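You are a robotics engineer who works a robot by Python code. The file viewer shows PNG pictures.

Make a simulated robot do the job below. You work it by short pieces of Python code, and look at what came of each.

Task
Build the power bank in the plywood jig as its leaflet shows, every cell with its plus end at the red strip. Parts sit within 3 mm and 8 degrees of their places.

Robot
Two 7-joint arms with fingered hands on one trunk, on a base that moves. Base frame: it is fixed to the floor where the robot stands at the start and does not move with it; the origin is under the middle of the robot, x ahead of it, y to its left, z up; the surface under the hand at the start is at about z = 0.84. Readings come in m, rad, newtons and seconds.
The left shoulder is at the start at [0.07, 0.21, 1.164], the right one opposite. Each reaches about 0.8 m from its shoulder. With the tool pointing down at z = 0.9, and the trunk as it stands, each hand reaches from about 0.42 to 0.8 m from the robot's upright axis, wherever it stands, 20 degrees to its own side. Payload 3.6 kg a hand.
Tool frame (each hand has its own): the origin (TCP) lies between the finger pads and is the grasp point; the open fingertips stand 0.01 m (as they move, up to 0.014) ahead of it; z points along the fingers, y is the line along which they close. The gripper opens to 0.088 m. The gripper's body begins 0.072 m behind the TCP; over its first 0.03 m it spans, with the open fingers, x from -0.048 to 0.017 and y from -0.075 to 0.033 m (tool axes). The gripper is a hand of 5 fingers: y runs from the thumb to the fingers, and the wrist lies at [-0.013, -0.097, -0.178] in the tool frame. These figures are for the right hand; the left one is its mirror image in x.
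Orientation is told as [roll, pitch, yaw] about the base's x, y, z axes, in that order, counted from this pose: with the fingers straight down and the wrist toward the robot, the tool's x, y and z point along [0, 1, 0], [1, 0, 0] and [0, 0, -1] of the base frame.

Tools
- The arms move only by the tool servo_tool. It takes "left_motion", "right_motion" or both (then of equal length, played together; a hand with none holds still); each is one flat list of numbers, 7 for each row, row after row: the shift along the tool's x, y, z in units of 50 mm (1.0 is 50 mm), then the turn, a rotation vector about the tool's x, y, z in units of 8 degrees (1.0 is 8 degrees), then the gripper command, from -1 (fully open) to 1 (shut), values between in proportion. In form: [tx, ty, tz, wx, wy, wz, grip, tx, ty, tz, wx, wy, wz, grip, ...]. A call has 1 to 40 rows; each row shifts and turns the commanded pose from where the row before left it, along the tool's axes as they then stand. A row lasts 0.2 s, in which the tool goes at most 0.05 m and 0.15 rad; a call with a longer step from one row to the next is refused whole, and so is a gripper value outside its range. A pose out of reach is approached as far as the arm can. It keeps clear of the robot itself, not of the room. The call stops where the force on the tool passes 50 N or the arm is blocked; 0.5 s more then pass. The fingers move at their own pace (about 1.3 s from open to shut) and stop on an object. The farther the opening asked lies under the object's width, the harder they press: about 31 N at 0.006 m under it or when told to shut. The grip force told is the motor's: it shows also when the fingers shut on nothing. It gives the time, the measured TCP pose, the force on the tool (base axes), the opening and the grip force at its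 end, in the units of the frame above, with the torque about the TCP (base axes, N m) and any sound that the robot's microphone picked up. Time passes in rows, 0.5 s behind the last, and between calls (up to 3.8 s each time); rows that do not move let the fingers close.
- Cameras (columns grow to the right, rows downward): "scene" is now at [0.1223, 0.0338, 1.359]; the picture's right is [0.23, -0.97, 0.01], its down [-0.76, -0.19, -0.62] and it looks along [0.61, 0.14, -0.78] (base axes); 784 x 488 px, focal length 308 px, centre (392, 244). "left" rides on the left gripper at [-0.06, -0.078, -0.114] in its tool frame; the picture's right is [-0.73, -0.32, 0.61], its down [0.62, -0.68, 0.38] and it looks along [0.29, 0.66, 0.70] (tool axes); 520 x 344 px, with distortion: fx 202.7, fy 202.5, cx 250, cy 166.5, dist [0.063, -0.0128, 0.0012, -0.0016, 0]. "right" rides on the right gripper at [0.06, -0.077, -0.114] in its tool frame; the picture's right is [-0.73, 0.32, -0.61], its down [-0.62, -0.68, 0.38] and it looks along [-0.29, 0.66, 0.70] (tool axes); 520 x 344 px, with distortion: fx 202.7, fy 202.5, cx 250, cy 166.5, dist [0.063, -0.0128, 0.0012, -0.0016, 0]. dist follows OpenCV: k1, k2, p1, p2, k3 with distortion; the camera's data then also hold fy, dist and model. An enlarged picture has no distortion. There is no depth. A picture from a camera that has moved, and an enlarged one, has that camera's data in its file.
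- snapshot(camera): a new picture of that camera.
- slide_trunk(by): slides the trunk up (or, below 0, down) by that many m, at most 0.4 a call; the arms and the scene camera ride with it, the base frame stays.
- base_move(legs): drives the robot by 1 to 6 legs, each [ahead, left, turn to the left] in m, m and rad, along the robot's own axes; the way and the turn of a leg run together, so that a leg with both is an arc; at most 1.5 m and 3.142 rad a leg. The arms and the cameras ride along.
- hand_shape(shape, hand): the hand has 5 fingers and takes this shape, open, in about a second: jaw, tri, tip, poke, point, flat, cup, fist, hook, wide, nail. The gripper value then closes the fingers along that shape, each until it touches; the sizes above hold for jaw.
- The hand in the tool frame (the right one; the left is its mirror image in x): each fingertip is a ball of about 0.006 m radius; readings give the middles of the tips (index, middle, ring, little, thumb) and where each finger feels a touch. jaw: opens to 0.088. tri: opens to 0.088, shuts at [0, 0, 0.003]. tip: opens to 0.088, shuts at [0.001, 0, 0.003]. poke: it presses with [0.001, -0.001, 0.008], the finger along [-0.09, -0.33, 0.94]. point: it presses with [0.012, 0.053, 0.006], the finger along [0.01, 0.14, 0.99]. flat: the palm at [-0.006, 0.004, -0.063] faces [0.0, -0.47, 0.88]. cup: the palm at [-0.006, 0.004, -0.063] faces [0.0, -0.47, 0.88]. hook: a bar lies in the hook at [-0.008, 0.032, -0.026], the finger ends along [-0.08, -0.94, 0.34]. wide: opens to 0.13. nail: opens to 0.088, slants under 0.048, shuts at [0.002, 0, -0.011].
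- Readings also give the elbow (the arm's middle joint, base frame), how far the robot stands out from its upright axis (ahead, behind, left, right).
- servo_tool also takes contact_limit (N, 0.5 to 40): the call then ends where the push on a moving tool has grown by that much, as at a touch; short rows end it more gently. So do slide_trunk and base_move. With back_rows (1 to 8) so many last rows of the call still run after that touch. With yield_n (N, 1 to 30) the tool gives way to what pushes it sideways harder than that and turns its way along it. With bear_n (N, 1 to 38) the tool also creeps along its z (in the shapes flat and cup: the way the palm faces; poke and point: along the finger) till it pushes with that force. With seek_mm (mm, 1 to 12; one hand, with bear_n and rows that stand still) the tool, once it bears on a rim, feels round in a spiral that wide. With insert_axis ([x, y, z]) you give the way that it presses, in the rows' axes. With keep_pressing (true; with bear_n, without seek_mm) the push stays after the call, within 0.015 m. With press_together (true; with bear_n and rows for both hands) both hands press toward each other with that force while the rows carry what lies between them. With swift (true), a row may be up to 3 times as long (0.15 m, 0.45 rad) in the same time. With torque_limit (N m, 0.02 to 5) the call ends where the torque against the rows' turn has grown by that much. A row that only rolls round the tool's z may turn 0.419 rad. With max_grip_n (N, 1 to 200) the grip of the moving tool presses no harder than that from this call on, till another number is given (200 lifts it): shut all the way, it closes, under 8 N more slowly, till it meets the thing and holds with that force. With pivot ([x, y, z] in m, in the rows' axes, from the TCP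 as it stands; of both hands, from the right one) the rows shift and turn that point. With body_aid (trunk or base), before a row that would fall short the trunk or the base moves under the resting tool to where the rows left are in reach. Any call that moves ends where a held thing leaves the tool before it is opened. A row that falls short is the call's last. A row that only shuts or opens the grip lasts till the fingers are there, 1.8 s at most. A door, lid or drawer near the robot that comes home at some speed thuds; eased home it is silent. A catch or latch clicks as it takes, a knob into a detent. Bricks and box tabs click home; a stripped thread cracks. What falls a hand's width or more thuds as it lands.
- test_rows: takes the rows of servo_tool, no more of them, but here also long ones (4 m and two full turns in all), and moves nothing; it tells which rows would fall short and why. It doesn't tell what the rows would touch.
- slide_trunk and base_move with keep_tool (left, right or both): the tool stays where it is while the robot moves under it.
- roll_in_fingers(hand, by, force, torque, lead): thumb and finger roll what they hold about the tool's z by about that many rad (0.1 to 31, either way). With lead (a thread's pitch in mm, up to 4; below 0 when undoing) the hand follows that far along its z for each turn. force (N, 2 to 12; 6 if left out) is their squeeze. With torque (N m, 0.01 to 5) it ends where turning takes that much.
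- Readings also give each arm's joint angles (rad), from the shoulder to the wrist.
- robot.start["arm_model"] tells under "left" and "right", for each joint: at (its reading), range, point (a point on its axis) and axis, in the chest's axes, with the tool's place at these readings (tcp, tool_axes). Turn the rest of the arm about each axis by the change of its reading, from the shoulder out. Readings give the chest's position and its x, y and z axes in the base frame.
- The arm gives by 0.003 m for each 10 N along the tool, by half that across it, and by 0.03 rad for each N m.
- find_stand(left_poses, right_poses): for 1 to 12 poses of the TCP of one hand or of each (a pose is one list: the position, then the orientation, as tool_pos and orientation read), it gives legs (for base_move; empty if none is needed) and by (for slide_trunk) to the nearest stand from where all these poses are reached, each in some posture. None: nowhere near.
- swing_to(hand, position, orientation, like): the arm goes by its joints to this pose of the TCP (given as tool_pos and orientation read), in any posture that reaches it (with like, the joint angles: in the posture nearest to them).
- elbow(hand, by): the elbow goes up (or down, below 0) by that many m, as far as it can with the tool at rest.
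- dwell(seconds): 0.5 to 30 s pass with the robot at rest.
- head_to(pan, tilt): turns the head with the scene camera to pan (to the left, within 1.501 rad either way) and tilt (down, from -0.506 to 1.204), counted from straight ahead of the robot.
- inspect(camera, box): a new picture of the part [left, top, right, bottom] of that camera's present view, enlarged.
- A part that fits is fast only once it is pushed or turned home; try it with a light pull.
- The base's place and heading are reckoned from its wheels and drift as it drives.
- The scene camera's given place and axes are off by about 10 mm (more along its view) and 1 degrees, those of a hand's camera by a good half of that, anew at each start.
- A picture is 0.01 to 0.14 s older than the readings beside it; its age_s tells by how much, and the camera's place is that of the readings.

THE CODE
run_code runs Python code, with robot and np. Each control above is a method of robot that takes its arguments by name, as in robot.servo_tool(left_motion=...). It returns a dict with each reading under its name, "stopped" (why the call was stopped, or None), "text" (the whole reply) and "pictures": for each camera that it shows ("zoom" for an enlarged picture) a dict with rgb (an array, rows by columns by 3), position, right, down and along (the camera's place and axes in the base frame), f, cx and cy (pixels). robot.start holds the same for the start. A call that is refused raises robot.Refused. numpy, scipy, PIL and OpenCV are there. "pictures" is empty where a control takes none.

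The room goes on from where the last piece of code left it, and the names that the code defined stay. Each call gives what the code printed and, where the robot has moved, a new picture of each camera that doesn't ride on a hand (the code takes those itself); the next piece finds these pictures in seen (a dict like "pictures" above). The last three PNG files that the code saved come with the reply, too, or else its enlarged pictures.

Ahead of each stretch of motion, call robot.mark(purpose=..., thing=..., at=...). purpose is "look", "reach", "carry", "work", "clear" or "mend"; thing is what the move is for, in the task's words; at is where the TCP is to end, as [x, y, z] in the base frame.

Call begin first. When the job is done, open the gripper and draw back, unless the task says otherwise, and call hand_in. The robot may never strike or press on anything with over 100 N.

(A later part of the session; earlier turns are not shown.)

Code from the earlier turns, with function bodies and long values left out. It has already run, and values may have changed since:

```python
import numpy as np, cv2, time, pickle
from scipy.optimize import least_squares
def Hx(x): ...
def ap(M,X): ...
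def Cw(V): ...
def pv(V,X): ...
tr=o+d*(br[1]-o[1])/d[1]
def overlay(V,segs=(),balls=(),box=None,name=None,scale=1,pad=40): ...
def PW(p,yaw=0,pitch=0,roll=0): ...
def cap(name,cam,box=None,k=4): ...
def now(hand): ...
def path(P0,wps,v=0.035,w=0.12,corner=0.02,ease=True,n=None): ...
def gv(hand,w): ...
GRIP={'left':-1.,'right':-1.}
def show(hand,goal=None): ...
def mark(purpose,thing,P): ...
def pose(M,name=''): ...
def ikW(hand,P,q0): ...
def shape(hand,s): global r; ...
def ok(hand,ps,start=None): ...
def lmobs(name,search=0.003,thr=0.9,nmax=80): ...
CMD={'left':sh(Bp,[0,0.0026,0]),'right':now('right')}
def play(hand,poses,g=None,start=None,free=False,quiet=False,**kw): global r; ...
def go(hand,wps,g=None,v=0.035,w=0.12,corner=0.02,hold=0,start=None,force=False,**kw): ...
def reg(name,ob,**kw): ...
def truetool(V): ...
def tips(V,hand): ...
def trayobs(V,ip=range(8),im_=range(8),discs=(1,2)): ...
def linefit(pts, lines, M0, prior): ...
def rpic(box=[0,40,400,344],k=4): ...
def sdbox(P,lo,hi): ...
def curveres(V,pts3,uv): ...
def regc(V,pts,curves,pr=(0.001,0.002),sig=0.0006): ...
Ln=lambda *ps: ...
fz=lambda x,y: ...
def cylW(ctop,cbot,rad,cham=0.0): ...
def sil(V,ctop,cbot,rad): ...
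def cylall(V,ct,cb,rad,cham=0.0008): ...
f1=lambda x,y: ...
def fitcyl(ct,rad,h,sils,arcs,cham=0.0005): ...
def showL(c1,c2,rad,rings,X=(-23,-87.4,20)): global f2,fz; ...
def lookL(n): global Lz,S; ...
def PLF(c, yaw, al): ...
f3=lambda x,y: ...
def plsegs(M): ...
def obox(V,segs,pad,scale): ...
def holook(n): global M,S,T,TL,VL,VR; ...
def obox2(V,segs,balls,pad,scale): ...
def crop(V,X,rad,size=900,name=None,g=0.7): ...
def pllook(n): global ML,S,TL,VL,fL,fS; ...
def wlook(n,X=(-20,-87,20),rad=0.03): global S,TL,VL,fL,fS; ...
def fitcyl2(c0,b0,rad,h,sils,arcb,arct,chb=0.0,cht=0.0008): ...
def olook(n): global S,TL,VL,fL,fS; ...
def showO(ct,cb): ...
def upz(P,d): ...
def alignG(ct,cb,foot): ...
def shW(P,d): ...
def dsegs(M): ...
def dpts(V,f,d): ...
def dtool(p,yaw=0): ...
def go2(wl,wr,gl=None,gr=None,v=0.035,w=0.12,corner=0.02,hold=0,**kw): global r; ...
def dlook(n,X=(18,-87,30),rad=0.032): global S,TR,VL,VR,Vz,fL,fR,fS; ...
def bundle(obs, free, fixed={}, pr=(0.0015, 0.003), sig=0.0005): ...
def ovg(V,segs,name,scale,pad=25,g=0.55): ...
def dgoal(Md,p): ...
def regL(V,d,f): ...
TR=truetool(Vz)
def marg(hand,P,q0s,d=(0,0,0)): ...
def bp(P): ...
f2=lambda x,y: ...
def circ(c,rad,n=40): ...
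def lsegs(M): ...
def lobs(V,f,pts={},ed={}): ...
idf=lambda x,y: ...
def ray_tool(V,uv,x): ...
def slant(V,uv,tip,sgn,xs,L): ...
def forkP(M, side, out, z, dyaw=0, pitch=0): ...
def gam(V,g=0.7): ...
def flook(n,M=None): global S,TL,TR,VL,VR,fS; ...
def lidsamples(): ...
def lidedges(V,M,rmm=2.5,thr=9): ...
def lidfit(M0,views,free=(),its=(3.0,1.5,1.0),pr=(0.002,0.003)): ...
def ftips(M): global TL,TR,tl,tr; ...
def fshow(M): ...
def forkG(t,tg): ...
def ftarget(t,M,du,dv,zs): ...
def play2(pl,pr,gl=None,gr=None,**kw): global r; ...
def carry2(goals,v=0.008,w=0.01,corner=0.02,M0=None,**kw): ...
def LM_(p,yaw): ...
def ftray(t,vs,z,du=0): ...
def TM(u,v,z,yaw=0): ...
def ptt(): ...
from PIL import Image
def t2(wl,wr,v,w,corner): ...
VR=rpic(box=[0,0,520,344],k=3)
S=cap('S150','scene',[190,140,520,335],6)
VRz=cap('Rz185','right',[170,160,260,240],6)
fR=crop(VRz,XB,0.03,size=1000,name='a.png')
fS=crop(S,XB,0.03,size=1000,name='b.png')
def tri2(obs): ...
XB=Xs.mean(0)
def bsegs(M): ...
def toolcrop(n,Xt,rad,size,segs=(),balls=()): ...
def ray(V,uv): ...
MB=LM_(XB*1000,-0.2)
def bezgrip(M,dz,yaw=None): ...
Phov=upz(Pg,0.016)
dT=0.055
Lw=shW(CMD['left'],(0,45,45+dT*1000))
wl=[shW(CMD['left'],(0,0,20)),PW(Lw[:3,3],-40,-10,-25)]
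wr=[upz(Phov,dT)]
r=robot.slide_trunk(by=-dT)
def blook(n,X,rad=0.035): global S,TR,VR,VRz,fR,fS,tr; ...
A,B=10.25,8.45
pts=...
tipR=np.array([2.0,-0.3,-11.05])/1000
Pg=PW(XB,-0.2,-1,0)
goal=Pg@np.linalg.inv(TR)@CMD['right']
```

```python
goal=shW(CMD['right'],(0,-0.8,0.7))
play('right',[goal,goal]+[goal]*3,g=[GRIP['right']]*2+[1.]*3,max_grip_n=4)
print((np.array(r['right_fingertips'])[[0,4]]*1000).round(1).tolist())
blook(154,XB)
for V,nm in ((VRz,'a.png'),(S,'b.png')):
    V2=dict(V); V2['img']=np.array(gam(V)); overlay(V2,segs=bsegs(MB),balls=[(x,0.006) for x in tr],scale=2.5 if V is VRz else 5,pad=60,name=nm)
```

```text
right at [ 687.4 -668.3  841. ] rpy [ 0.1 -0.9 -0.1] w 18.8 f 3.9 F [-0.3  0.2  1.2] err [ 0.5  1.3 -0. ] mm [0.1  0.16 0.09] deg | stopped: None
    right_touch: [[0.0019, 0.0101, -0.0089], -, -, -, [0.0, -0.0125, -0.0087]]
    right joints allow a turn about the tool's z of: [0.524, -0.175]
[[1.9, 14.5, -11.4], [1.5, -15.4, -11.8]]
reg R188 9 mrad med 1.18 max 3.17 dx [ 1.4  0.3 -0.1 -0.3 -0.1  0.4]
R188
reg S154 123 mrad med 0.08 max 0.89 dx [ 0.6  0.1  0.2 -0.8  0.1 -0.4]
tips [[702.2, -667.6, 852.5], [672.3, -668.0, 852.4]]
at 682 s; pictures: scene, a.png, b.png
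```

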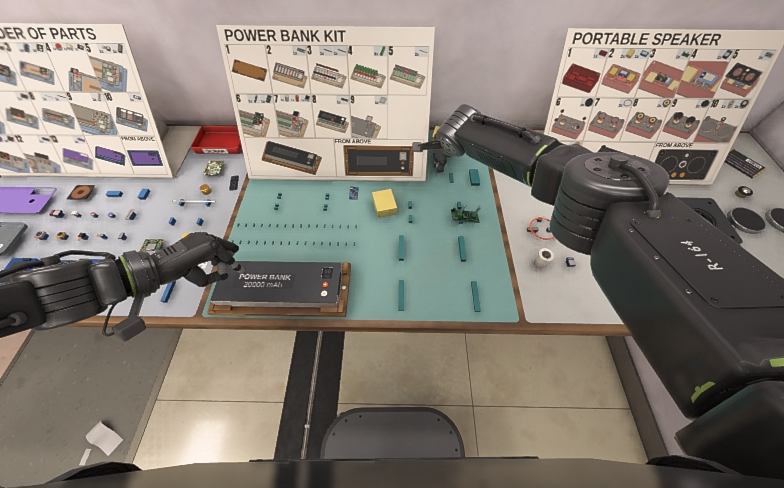

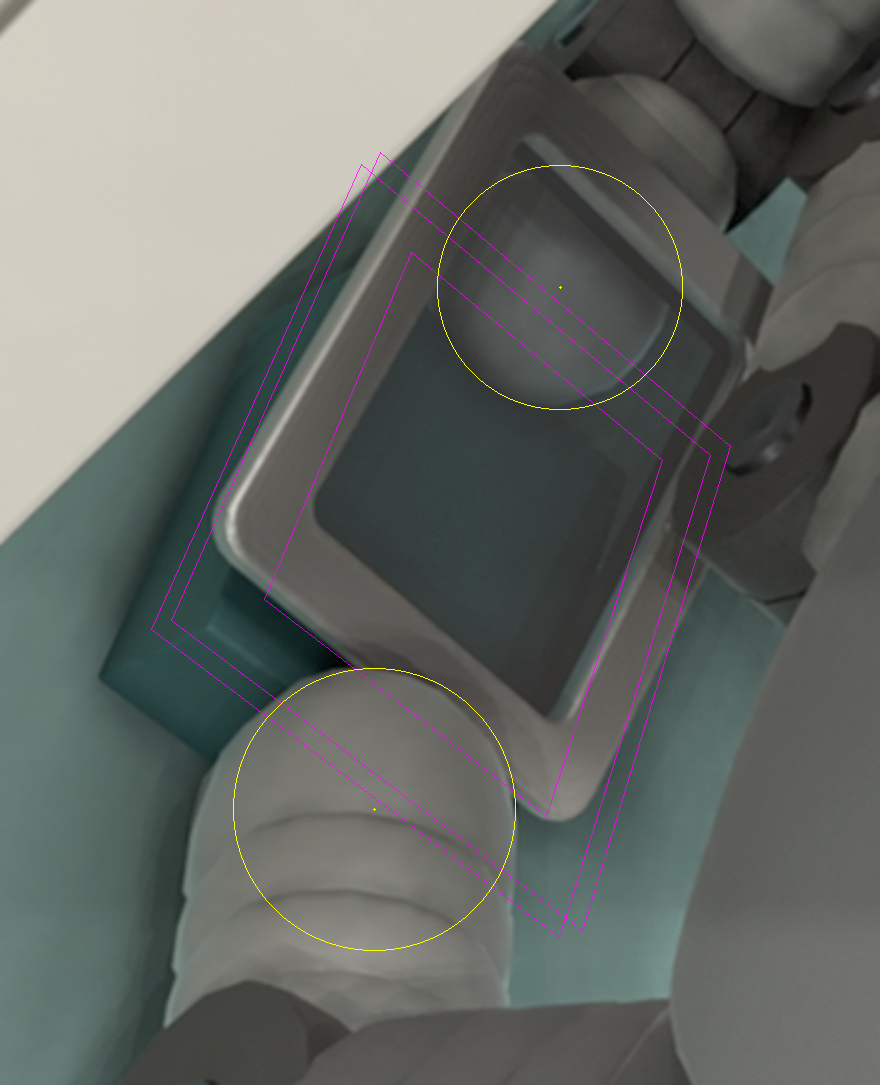

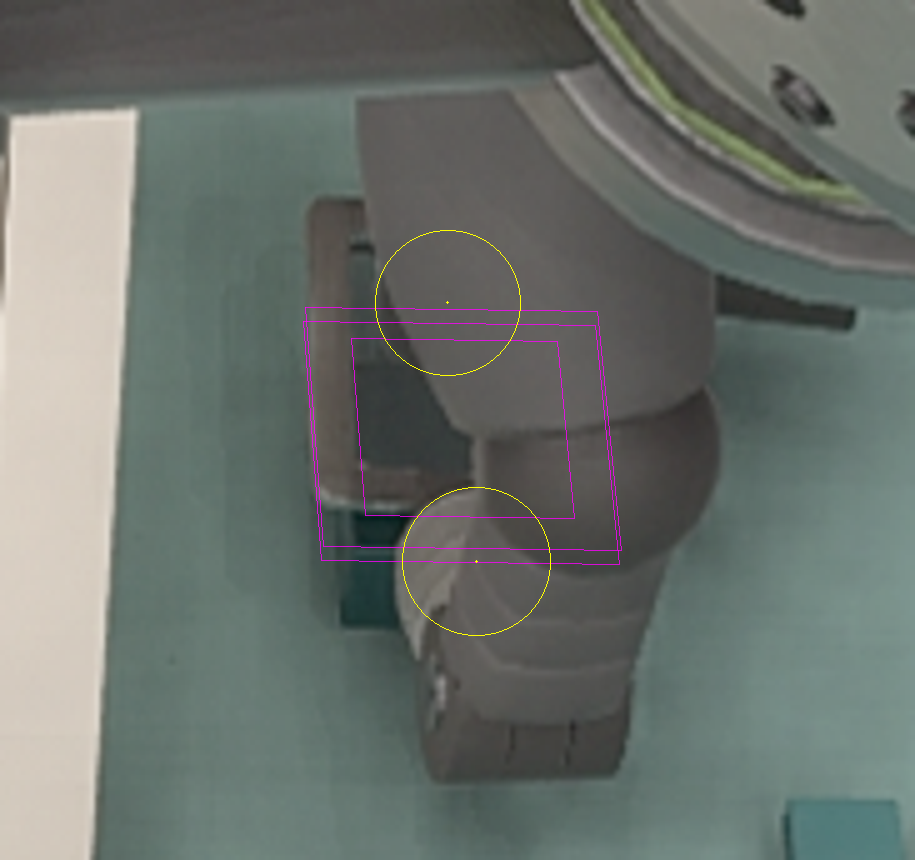

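```python
fR=crop(VRz,XB+np.array([0.004,0,0.003]),0.028,size=1100,name='a.png',g=0.5); fS=crop(S,XB+np.array([0.004,0,0.003]),0.028,size=1000,name='b.png',g=0.5)
VLz=cap('Lz154','left',None,2); p=pv(VLz,XB)/2; print(p,VLz['img'].shape); Image.fromarray(np.array(gam(VLz))).save('c.png')
```

```text
[270.4558 106.4174] (688, 1040, 3)
at 682 s; pictures: a.png, b.png, c.png
```

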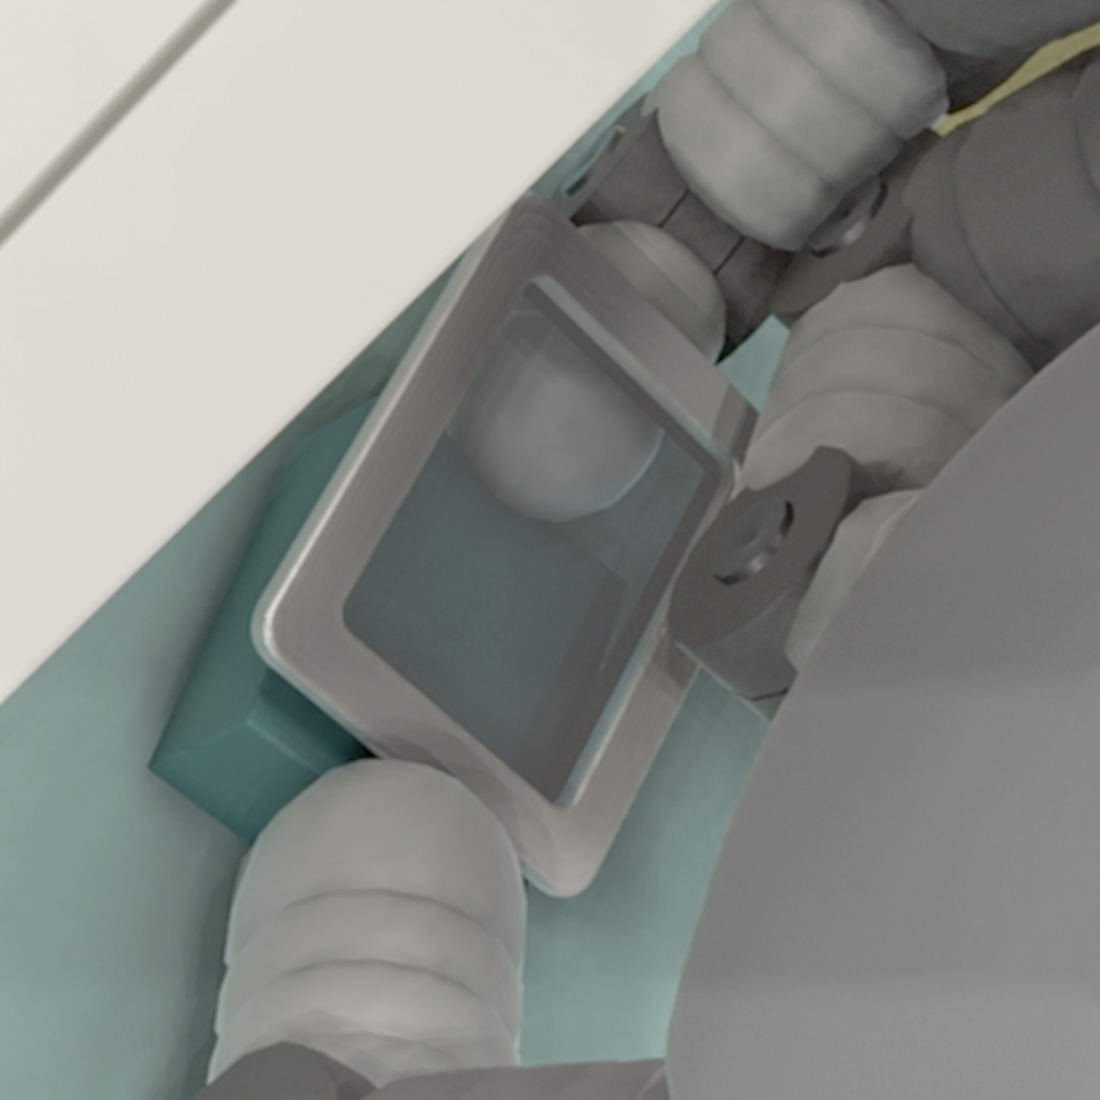

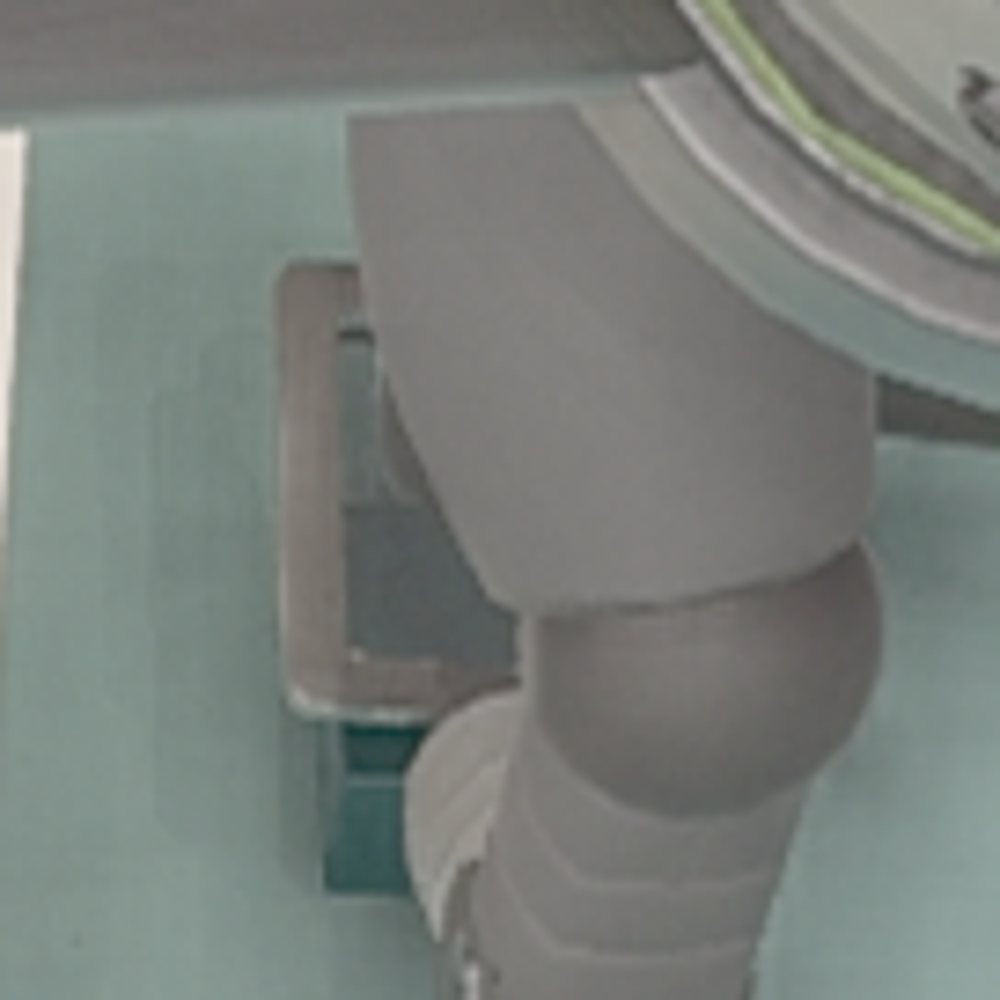

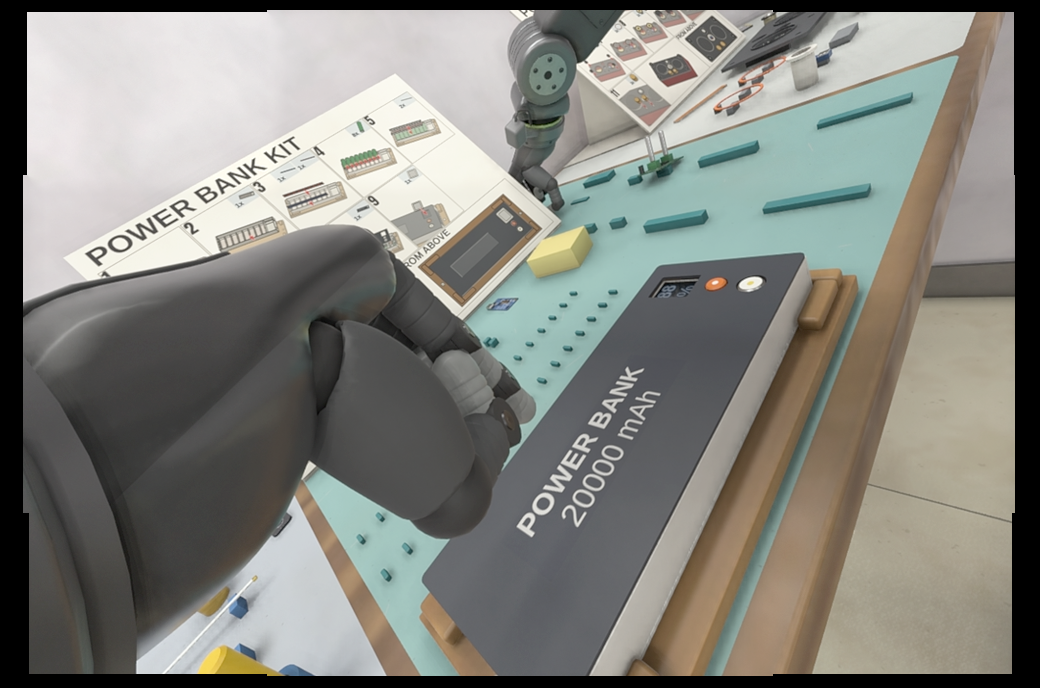

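```python
A,B=10.4,8.5
m=lambda *a:np.array(a)/1000
pts=[(VRz,m(A,B,0),fR(535,270)),(VRz,m(A,-B,0),fR(738,466)),(VRz,m(-A,-B,0),fR(568,812)),(VRz,m(-A,B,0),fR(338,620)),(S,m(A,B,0),fS(337,320)),(S,m(-A,B,0),fS(348,662))]
MB2=linefit(pts,[],MB,[.02]*3+[.6]*3); pose(MB2)
for nm,p in (('near top',(-13.85,0,0)),('near plug bottom',(-11.3,0,-3.3)),('far plug bottom',(11.3,0,-3.3)),('far top',(13.85,0,0))): print(nm,(ap(MB2,m(*p))*1000).round(1))
for nm,o in (('block near-left top',[(VRz,fR(247,722)),(S,fS(325,778))]),('block near-left bottom',[(VRz,fR(148,768)),(S,fS(324,893))])):
    X,e=tri2(o); print(nm,(X*1000).round(1),round(e,2))
o,d=ray(VRz,fR(628,578)); 
for z in (0.849,0.8495,0.85): print('far right top',((o+d*(z-o[2])/d[2])*1000).round(1))
V2=dict(VRz); V2['img']=np.array(gam(VRz)); overlay(V2,segs=bsegs(MB2),balls=[(x,0.006) for x in tr],scale=2.5,pad=60,name='a.png')
print((ap(TR,np.array([[0.0019,0.0101,-0.0089],[0,-0.0125,-0.0087]]))*1000).round(1))
```

```text
fit rms 0.32 max 0.70
 [ 690.4 -666.4  857.6] rpy [  8.21 -17.21   1.23]
near top [ 677.1 -666.7  853.5]
near plug bottom [ 680.5 -666.2  851.1]
far plug bottom [ 702.1 -665.7  857.8]
far top [ 703.6 -666.1  861.7]
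block near-left top [ 674.9 -657.7  851.8] 0.65
block near-left bottom [ 675.9 -658.5  841.6] 0.05
far right top [ 698.9 -676.9  849. ]
far right top [ 698.5 -676.5  849.5]
far right top [ 698.1 -676.2  850. ]
[[ 697.8 -667.6  849.9]
 [ 675.2 -669.5  849.4]]
at 682 s; pictures: a.png
```

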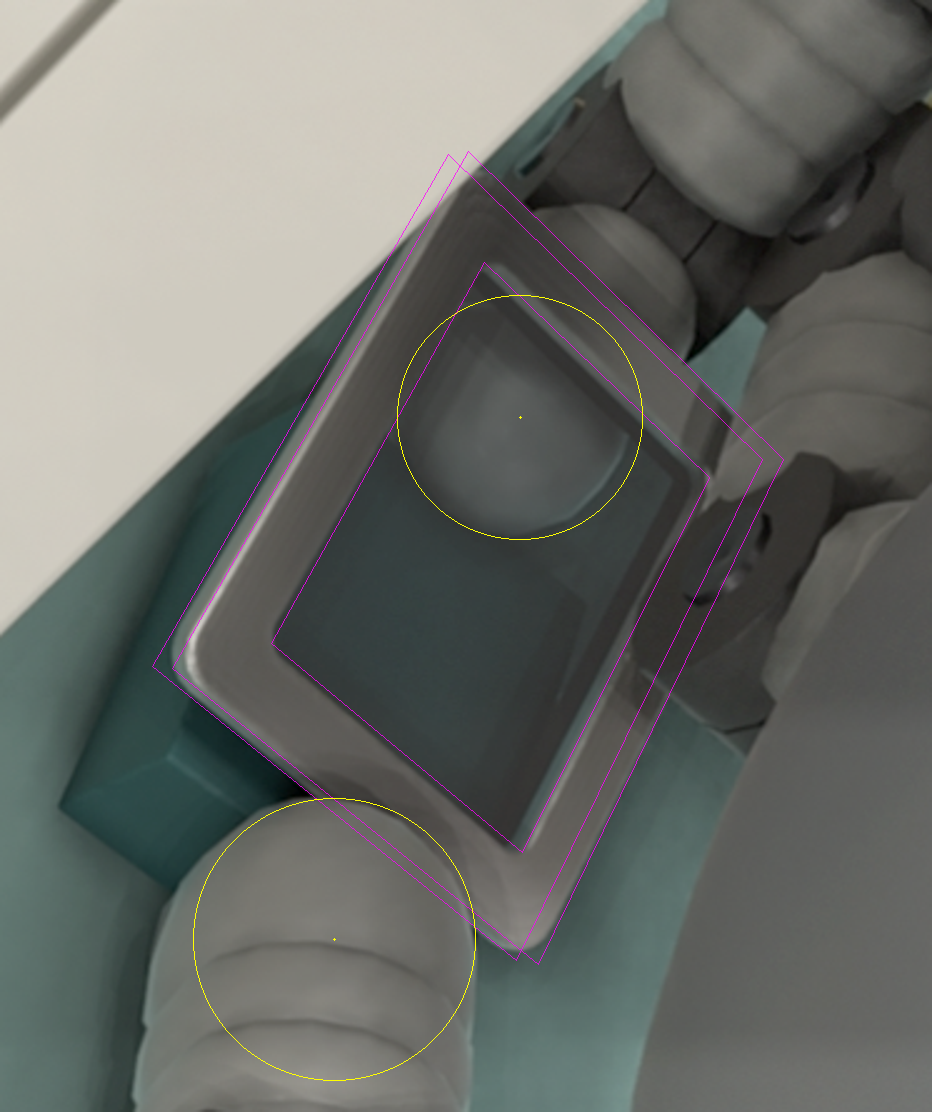

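```python
mark('mend','bezel',upz(CMD['right'],-0.002))
C0=CMD['right'].copy(); ws=[23,27,31,35,39,39]; dz=[0,-1.2,-2.4,-2.4,-2.4,-2.4]
play('right',[shW(C0,(0,0,d)) for d in dz],g=[gv('right',w/1000) for w in ws])
print((np.array(r['right_fingertips'])[[0,4]]*1000).round(1).tolist())
blook(155,XB,0.03)
```

```text
right at [ 686.8 -668.3  838.3] rpy [ 0.1 -0.9 -0.1] w 40.6 f 0.1 F [ 0.3 -0.7 -0.4] err [-0.1  1.4 -0.3] mm [0.1  0.16 0.09] deg | stopped: None
    right joints allow a turn about the tool's z of: [0.524, -0.175]
[[0.8, 26.3, -11.2], [1.2, -26.9, -11.3]]
reg R189 9 mrad med 0.66 max 2.54 dx [ 1.   0.8  1.2 -1.2 -0.3 -0.4]
R189
reg S155 127 mrad med 0.08 max 4.86 dx [ 0.5 -0.2  0.4 -0.9  0.1 -0.3]
tips [[713.7, -668.7, 850.0], [660.5, -668.3, 849.4]]
at 684 s; pictures: scene, a.png, b.png
```

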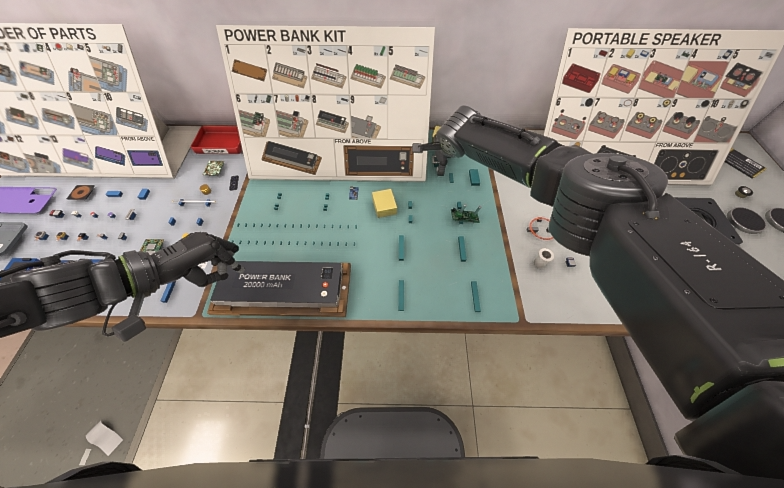

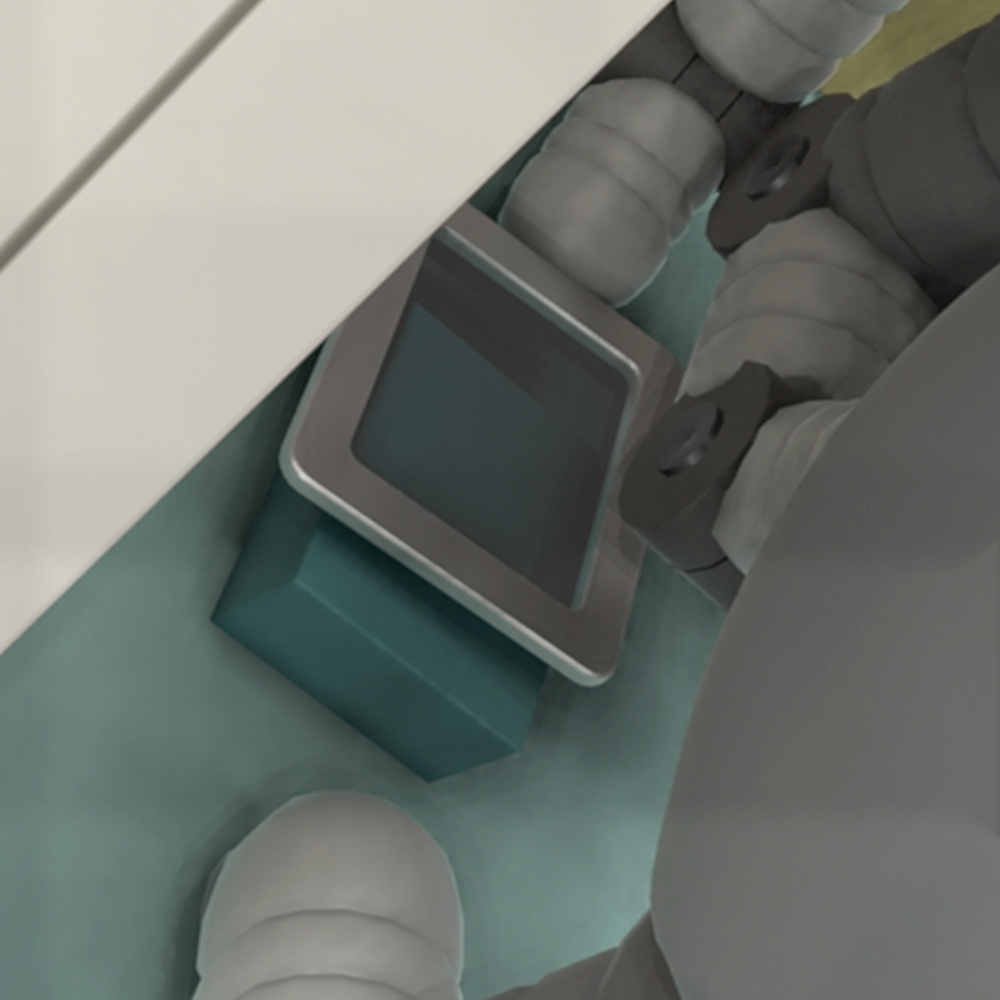

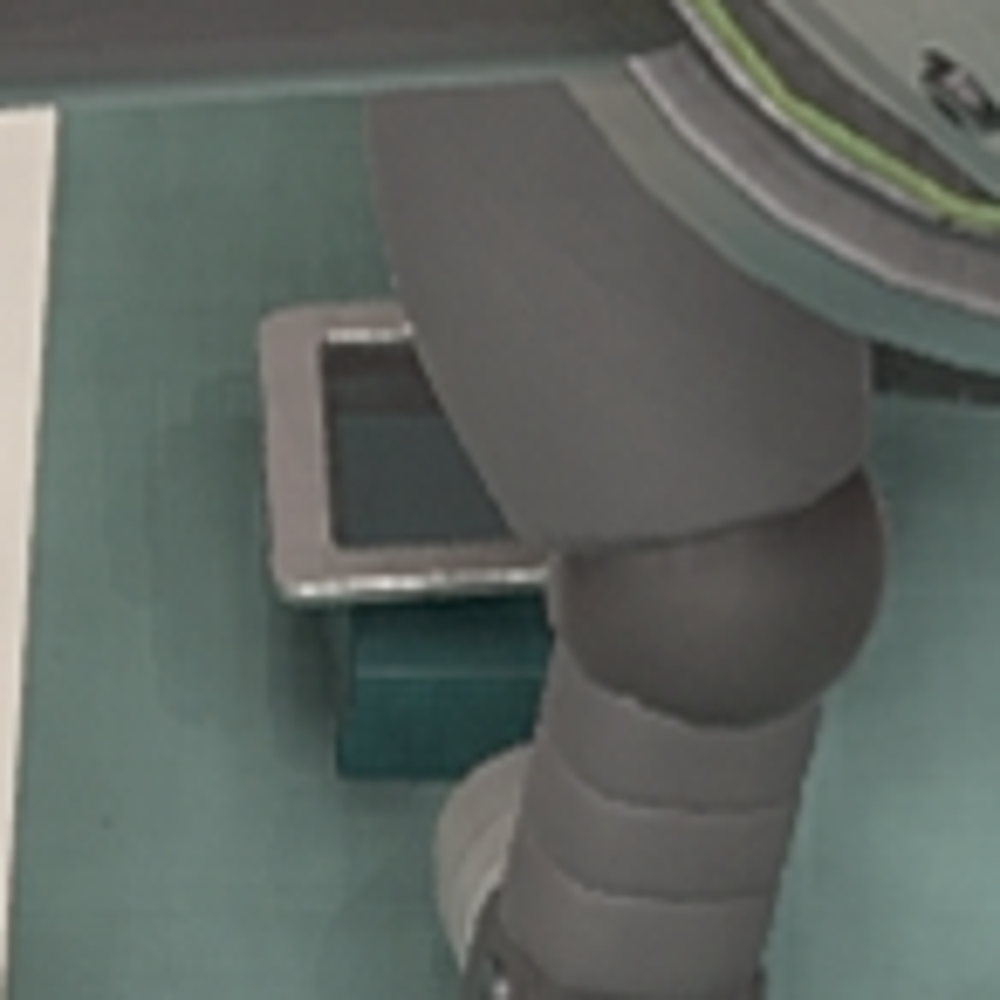

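```python
pts=[(VRz,m(A,B,0),fR(437,223)),(VRz,m(A,-B,0),fR(644,371)),(VRz,m(-A,-B,0),fR(579,613)),(VRz,m(-A,B,0),fR(348,451)),(S,m(A,B,0),fS(319,335)),(S,m(-A,B,0),fS(333,549))]
MB2=linefit(pts,[],MB,[.02]*3+[.01,.01,.6]); pose(MB2)
for nm,o in (('block near-left top',[(VRz,fR(294,582)),(S,fS(349,675))]),('block near-left bottom',[(VRz,fR(213,619)),(S,fS(337,776))])):
    X,e=tri2(o); print(nm,(X*1000).round(1),round(e,2))
def onz(V,uv,z):
    o,d=ray(V,uv); return o+d*(z-o[2])/d[2]
def onu(V,uv,u):
    o,d=ray(V,uv); return o+d*(u-o[0])/d[0]
a=onz(VRz,fR(213,619),0.8405); b=onz(VRz,fR(430,782),0.8405); print((a*1000).round(1),(b*1000).round(1),(onu(VRz,fR(294,582),a[0])*1000).round(1),(onu(VRz,fR(524,750),b[0])*1000).round(1))
a=onz(S,fS(337,776),0.8405); print((a*1000).round(1),(onu(S,fS(349,675),a[0])*1000).round(1))
V2=dict(VRz); V2['img']=np.array(gam(VRz)); overlay(V2,segs=bsegs(MB2),balls=[(x,0.006) for x in tr],scale=2.5,pad=60,name='a.png')
```

```text
fit rms 3.44 max 10.36
 [ 693.6 -666.1  852.2] rpy [-5.69  5.88 -1.51]
block near-left top [ 675.5 -658.3  850.4] 0.21
block near-left bottom [ 675.8 -658.5  841.8] 0.0
[ 676.6 -659.   840.5] [ 676.5 -676.8  840.5] [ 676.6 -659.1  848.8] [ 676.5 -676.7  849.5]
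[ 677.2 -658.7  840.5] [ 677.2 -658.5  848.6]
at 684 s; pictures: a.png
```

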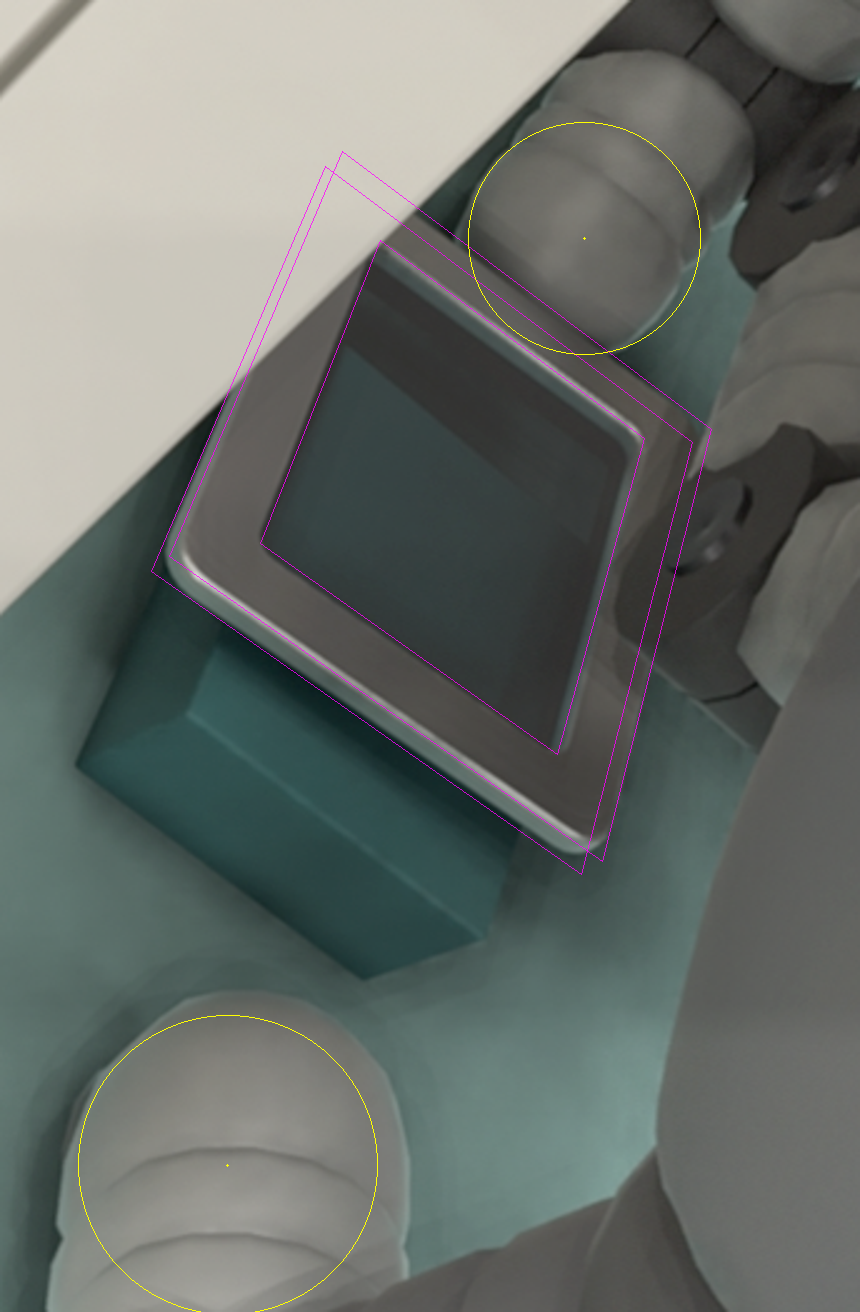

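```python
def pfit(pts,M0,prior,lines=()):
    def f(x):
        M=M0@Hx(x); e=[]
        for V,X,uv in pts:
            Xw=ap(M,X); z=ap(np.linalg.inv(Cw(V)),Xw)[2]; e.append((pv(V,Xw)-uv)*z/V['K'][0,0]/0.0002)
        for V,Xa,Xb,uv in lines:
            Xw=ap(M,np.array([Xa,Xb])); a,b=pv(V,Xw); z=ap(np.linalg.inv(Cw(V)),Xw[0])[2]; d=(b-a)/np.linalg.norm(b-a); w=np.array(uv)-a; e.append([(d[0]*w[1]-d[1]*w[0])*z/V['K'][0,0]/0.0002])
        return np.concatenate(e+[x/np.array(prior)])
    s=least_squares(f,np.zeros(6),x_scale=1e-3); print('res mm',(s.fun[:-6]*0.2).round(2)); return M0@Hx(s.x)
for pr in ([.02]*3+[.001,.001,.6],[.02]*3+[.6]*3):
    MB2=pfit(pts,MB,pr); pose(MB2)
MB2=pfit(pts,MB,[.02]*3+[.001,.001,.6])
for V,nm in ((VRz,'a.png'),(S,'b.png')):
    V2=dict(V); V2['img']=np.array(gam(V)); overlay(V2,segs=bsegs(MB2),balls=[(x,0.006) for x in tr],scale=2.5 if V is VRz else 5,pad=60,name=nm)
```

```text
res mm [ 1.02 -0.9  -0.27 -0.48 -1.19  0.63  0.08  0.67 -0.16 -0.95  0.48  0.8 ]
 [ 694.1 -666.4  851.5] rpy [-0.02  0.05  0.76]
res mm [ 0.27 -0.11 -0.02 -0.01 -0.02 -0.04  0.14  0.02 -0.09  0.24 -0.1   0.09]
 [ 693.6 -666.1  852.3] rpy [-6.33  6.56 -1.77]
res mm [ 1.02 -0.9  -0.27 -0.48 -1.19  0.63  0.08  0.67 -0.16 -0.95  0.48  0.8 ]
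at 684 s; pictures: a.png, b.png
```

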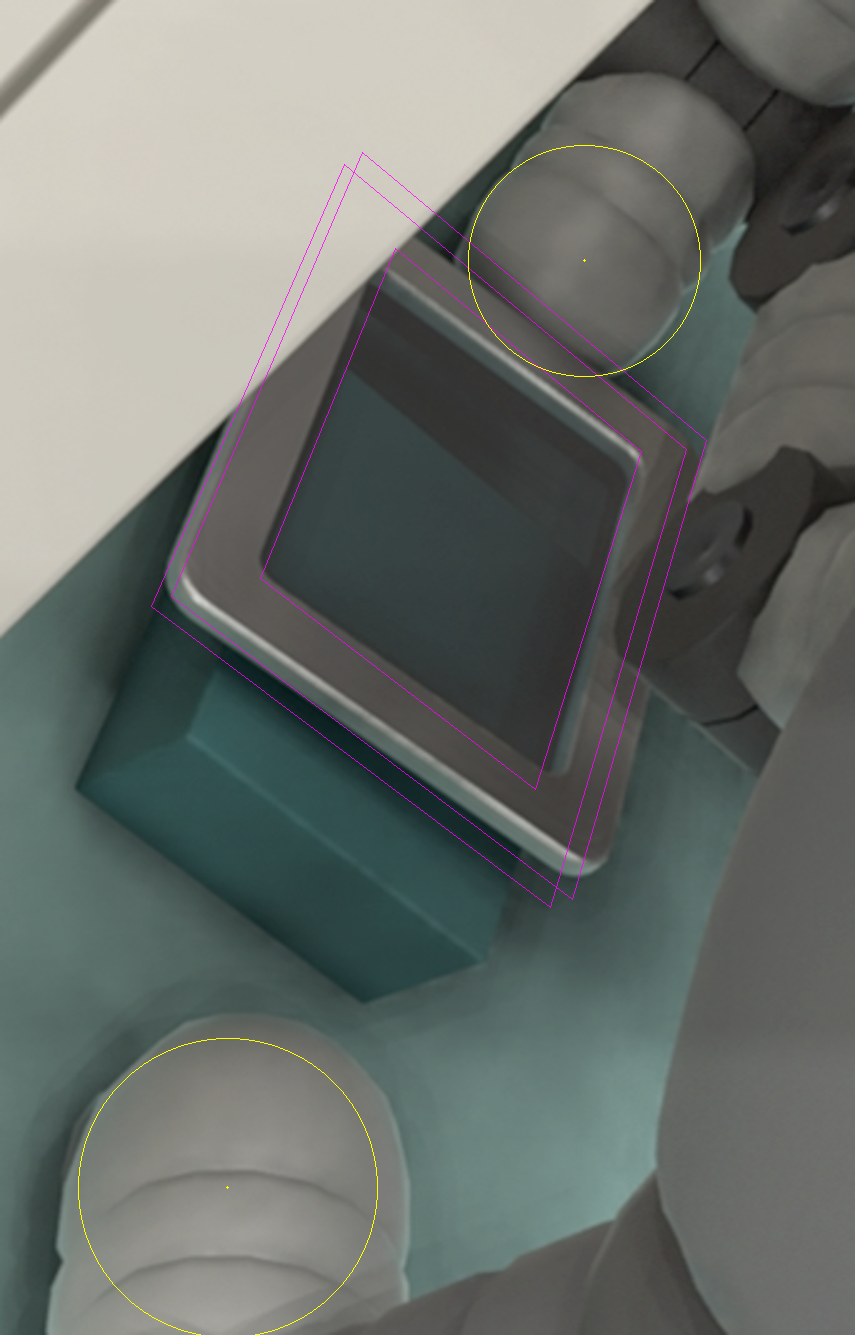

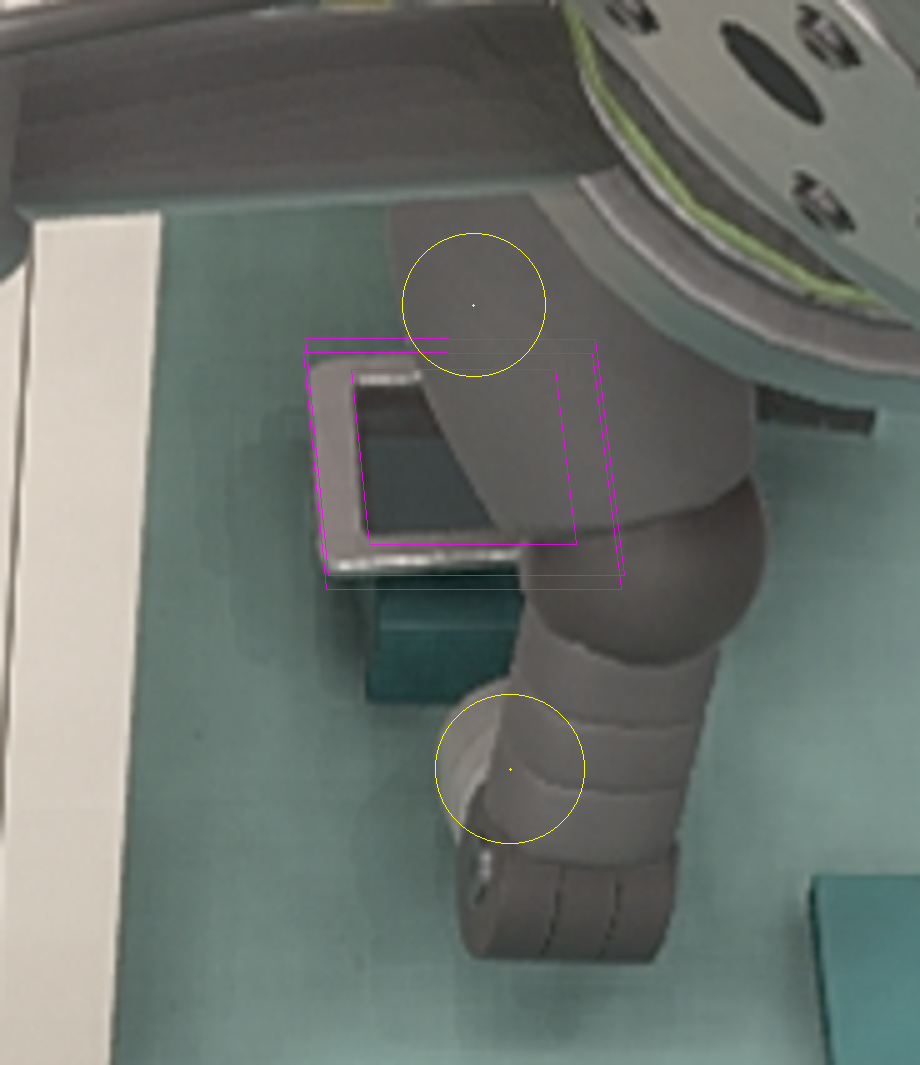

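```python
MB2=pfit(pts,MB,[.02]*3+[.6]*3)
tipR=np.array([1.9,-0.3,-11.2])/1000
Pg=PW(XB,-1,6,-1.5); Pg[:3,3]=ap(MB2,m(0,0,4.7))-Pg[:3,:3]@tipR
print((ap(MB2,m(0,0,4.7))*1000).round(1), (Pg[:3,:3]@np.array([0,1,0])).round(3), MB2[:3,0].round(3))
goal=Pg@np.linalg.inv(TR)@CMD['right']
w1=shW(CMD['right'],(3,0,1))
mark('mend','bezel',Pg)
ps=path(CMD['right'],[w1,goal],0.003,0.025,0.002); n=len(ps); ps+=[ps[-1]]*3
gs=[GRIP['right']]*(n-1)+[gv('right',w) for w in (0.035,0.031,0.028,0.028)]
print(n,ok('right',ps,CMD['right']))
```

```text
res mm [ 0.27 -0.11 -0.02 -0.01 -0.02 -0.04  0.14  0.02 -0.09  0.24 -0.1   0.09]
[ 694.1 -665.6  857. ] [ 0.994 -0.02  -0.104] [ 0.993 -0.031 -0.114]
NOT OK: right hand would fall short: row 7 (row 7: the arm is stretched; short by 0.003 m and 0.017 rad; the last pose is in reach with the trunk moved by -0.05 m; with body_aid the robot looks for a place from which the rows are in reach)
right fingertips at the last pose, as now bent (base frame): [[0.892, -0.4, 0.854], [0.869, -0.415, 0.886], [0.871, -0.429, 0.893], [0.874, -0.438, 0.899], [0.841, -0.416, 0.86]]
8 False
at 684 s; pictures: scene
```

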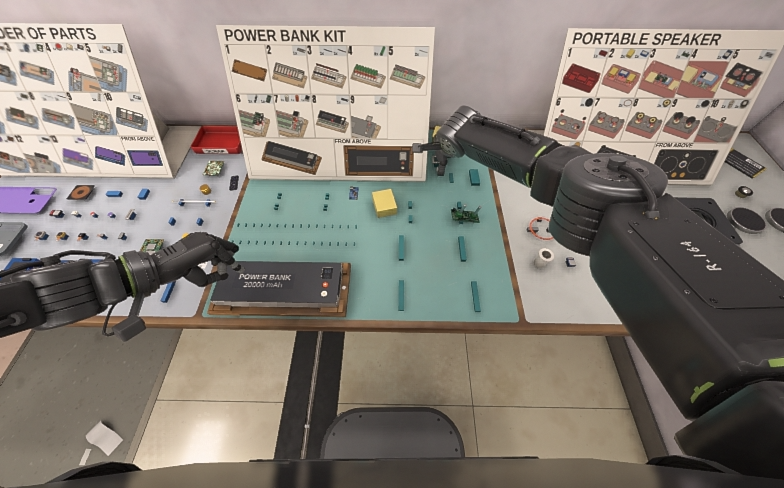

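```python
Pg=PW(XB,-1,3,-1); Pg[:3,3]=np.array([693.9,-666.0,856.4])/1000-Pg[:3,:3]@tipR
goal=Pg@np.linalg.inv(TR)@CMD['right']
ps=path(CMD['right'],[w1,goal],0.003,0.025,0.002); n=len(ps); ps+=[ps[-1]]*3
gs=[GRIP['right']]*(n-1)+[gv('right',w) for w in (0.035,0.031,0.029,0.029)]
print(n,ikW('right',Pg,np.array(r['right_joint angles']))[1])
if ok('right',ps,CMD['right']):
    play('right',ps,g=gs); print((np.array(r['right_fingertips'])[[0,4]]*1000).round(1).tolist())
    blook(156,MB2[:3,3],0.028)
    V2=dict(VRz); V2['img']=np.array(gam(VRz)); overlay(V2,segs=bsegs(MB2),balls=[(x,0.006) for x in tr],scale=2.5,pad=60,name='c.png')
    print('tips in bezel',(ap(np.linalg.inv(MB2),tr)*1000).round(1))
```

```text
6 0.11405913575042886
right at [ 693.6 -667.8  845.3] rpy [-1.1  2.7 -0.9] w 29.4 f 0.1 F [-0.9 -0.2 -0.3] err [ 0.7  0.5 -0.1] mm [ 0.03 -0.02  0.31] deg | stopped: None
    right joints allow a turn about the tool's z of: [0.175, -0.175]
[[1.3, 20.7, -11.2], [1.4, -21.3, -10.9]]
reg R190 9 mrad med 0.74 max 2.69 dx [-0.  -0.   0.5 -0.6 -0.2 -0.4]
R190
reg S156 126 mrad med 0.09 max 0.91 dx [ 0.5 -0.3  0.5 -1.1  0.1 -0.4]
tips [[715.5, -666.4, 855.6], [673.5, -665.8, 857.3]]
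tips in bezel [[ 21.4  -0.3   5.8]
 [-20.5  -0.6   2.6]]
at 687 s; pictures: scene, a.png, b.png, c.png
```

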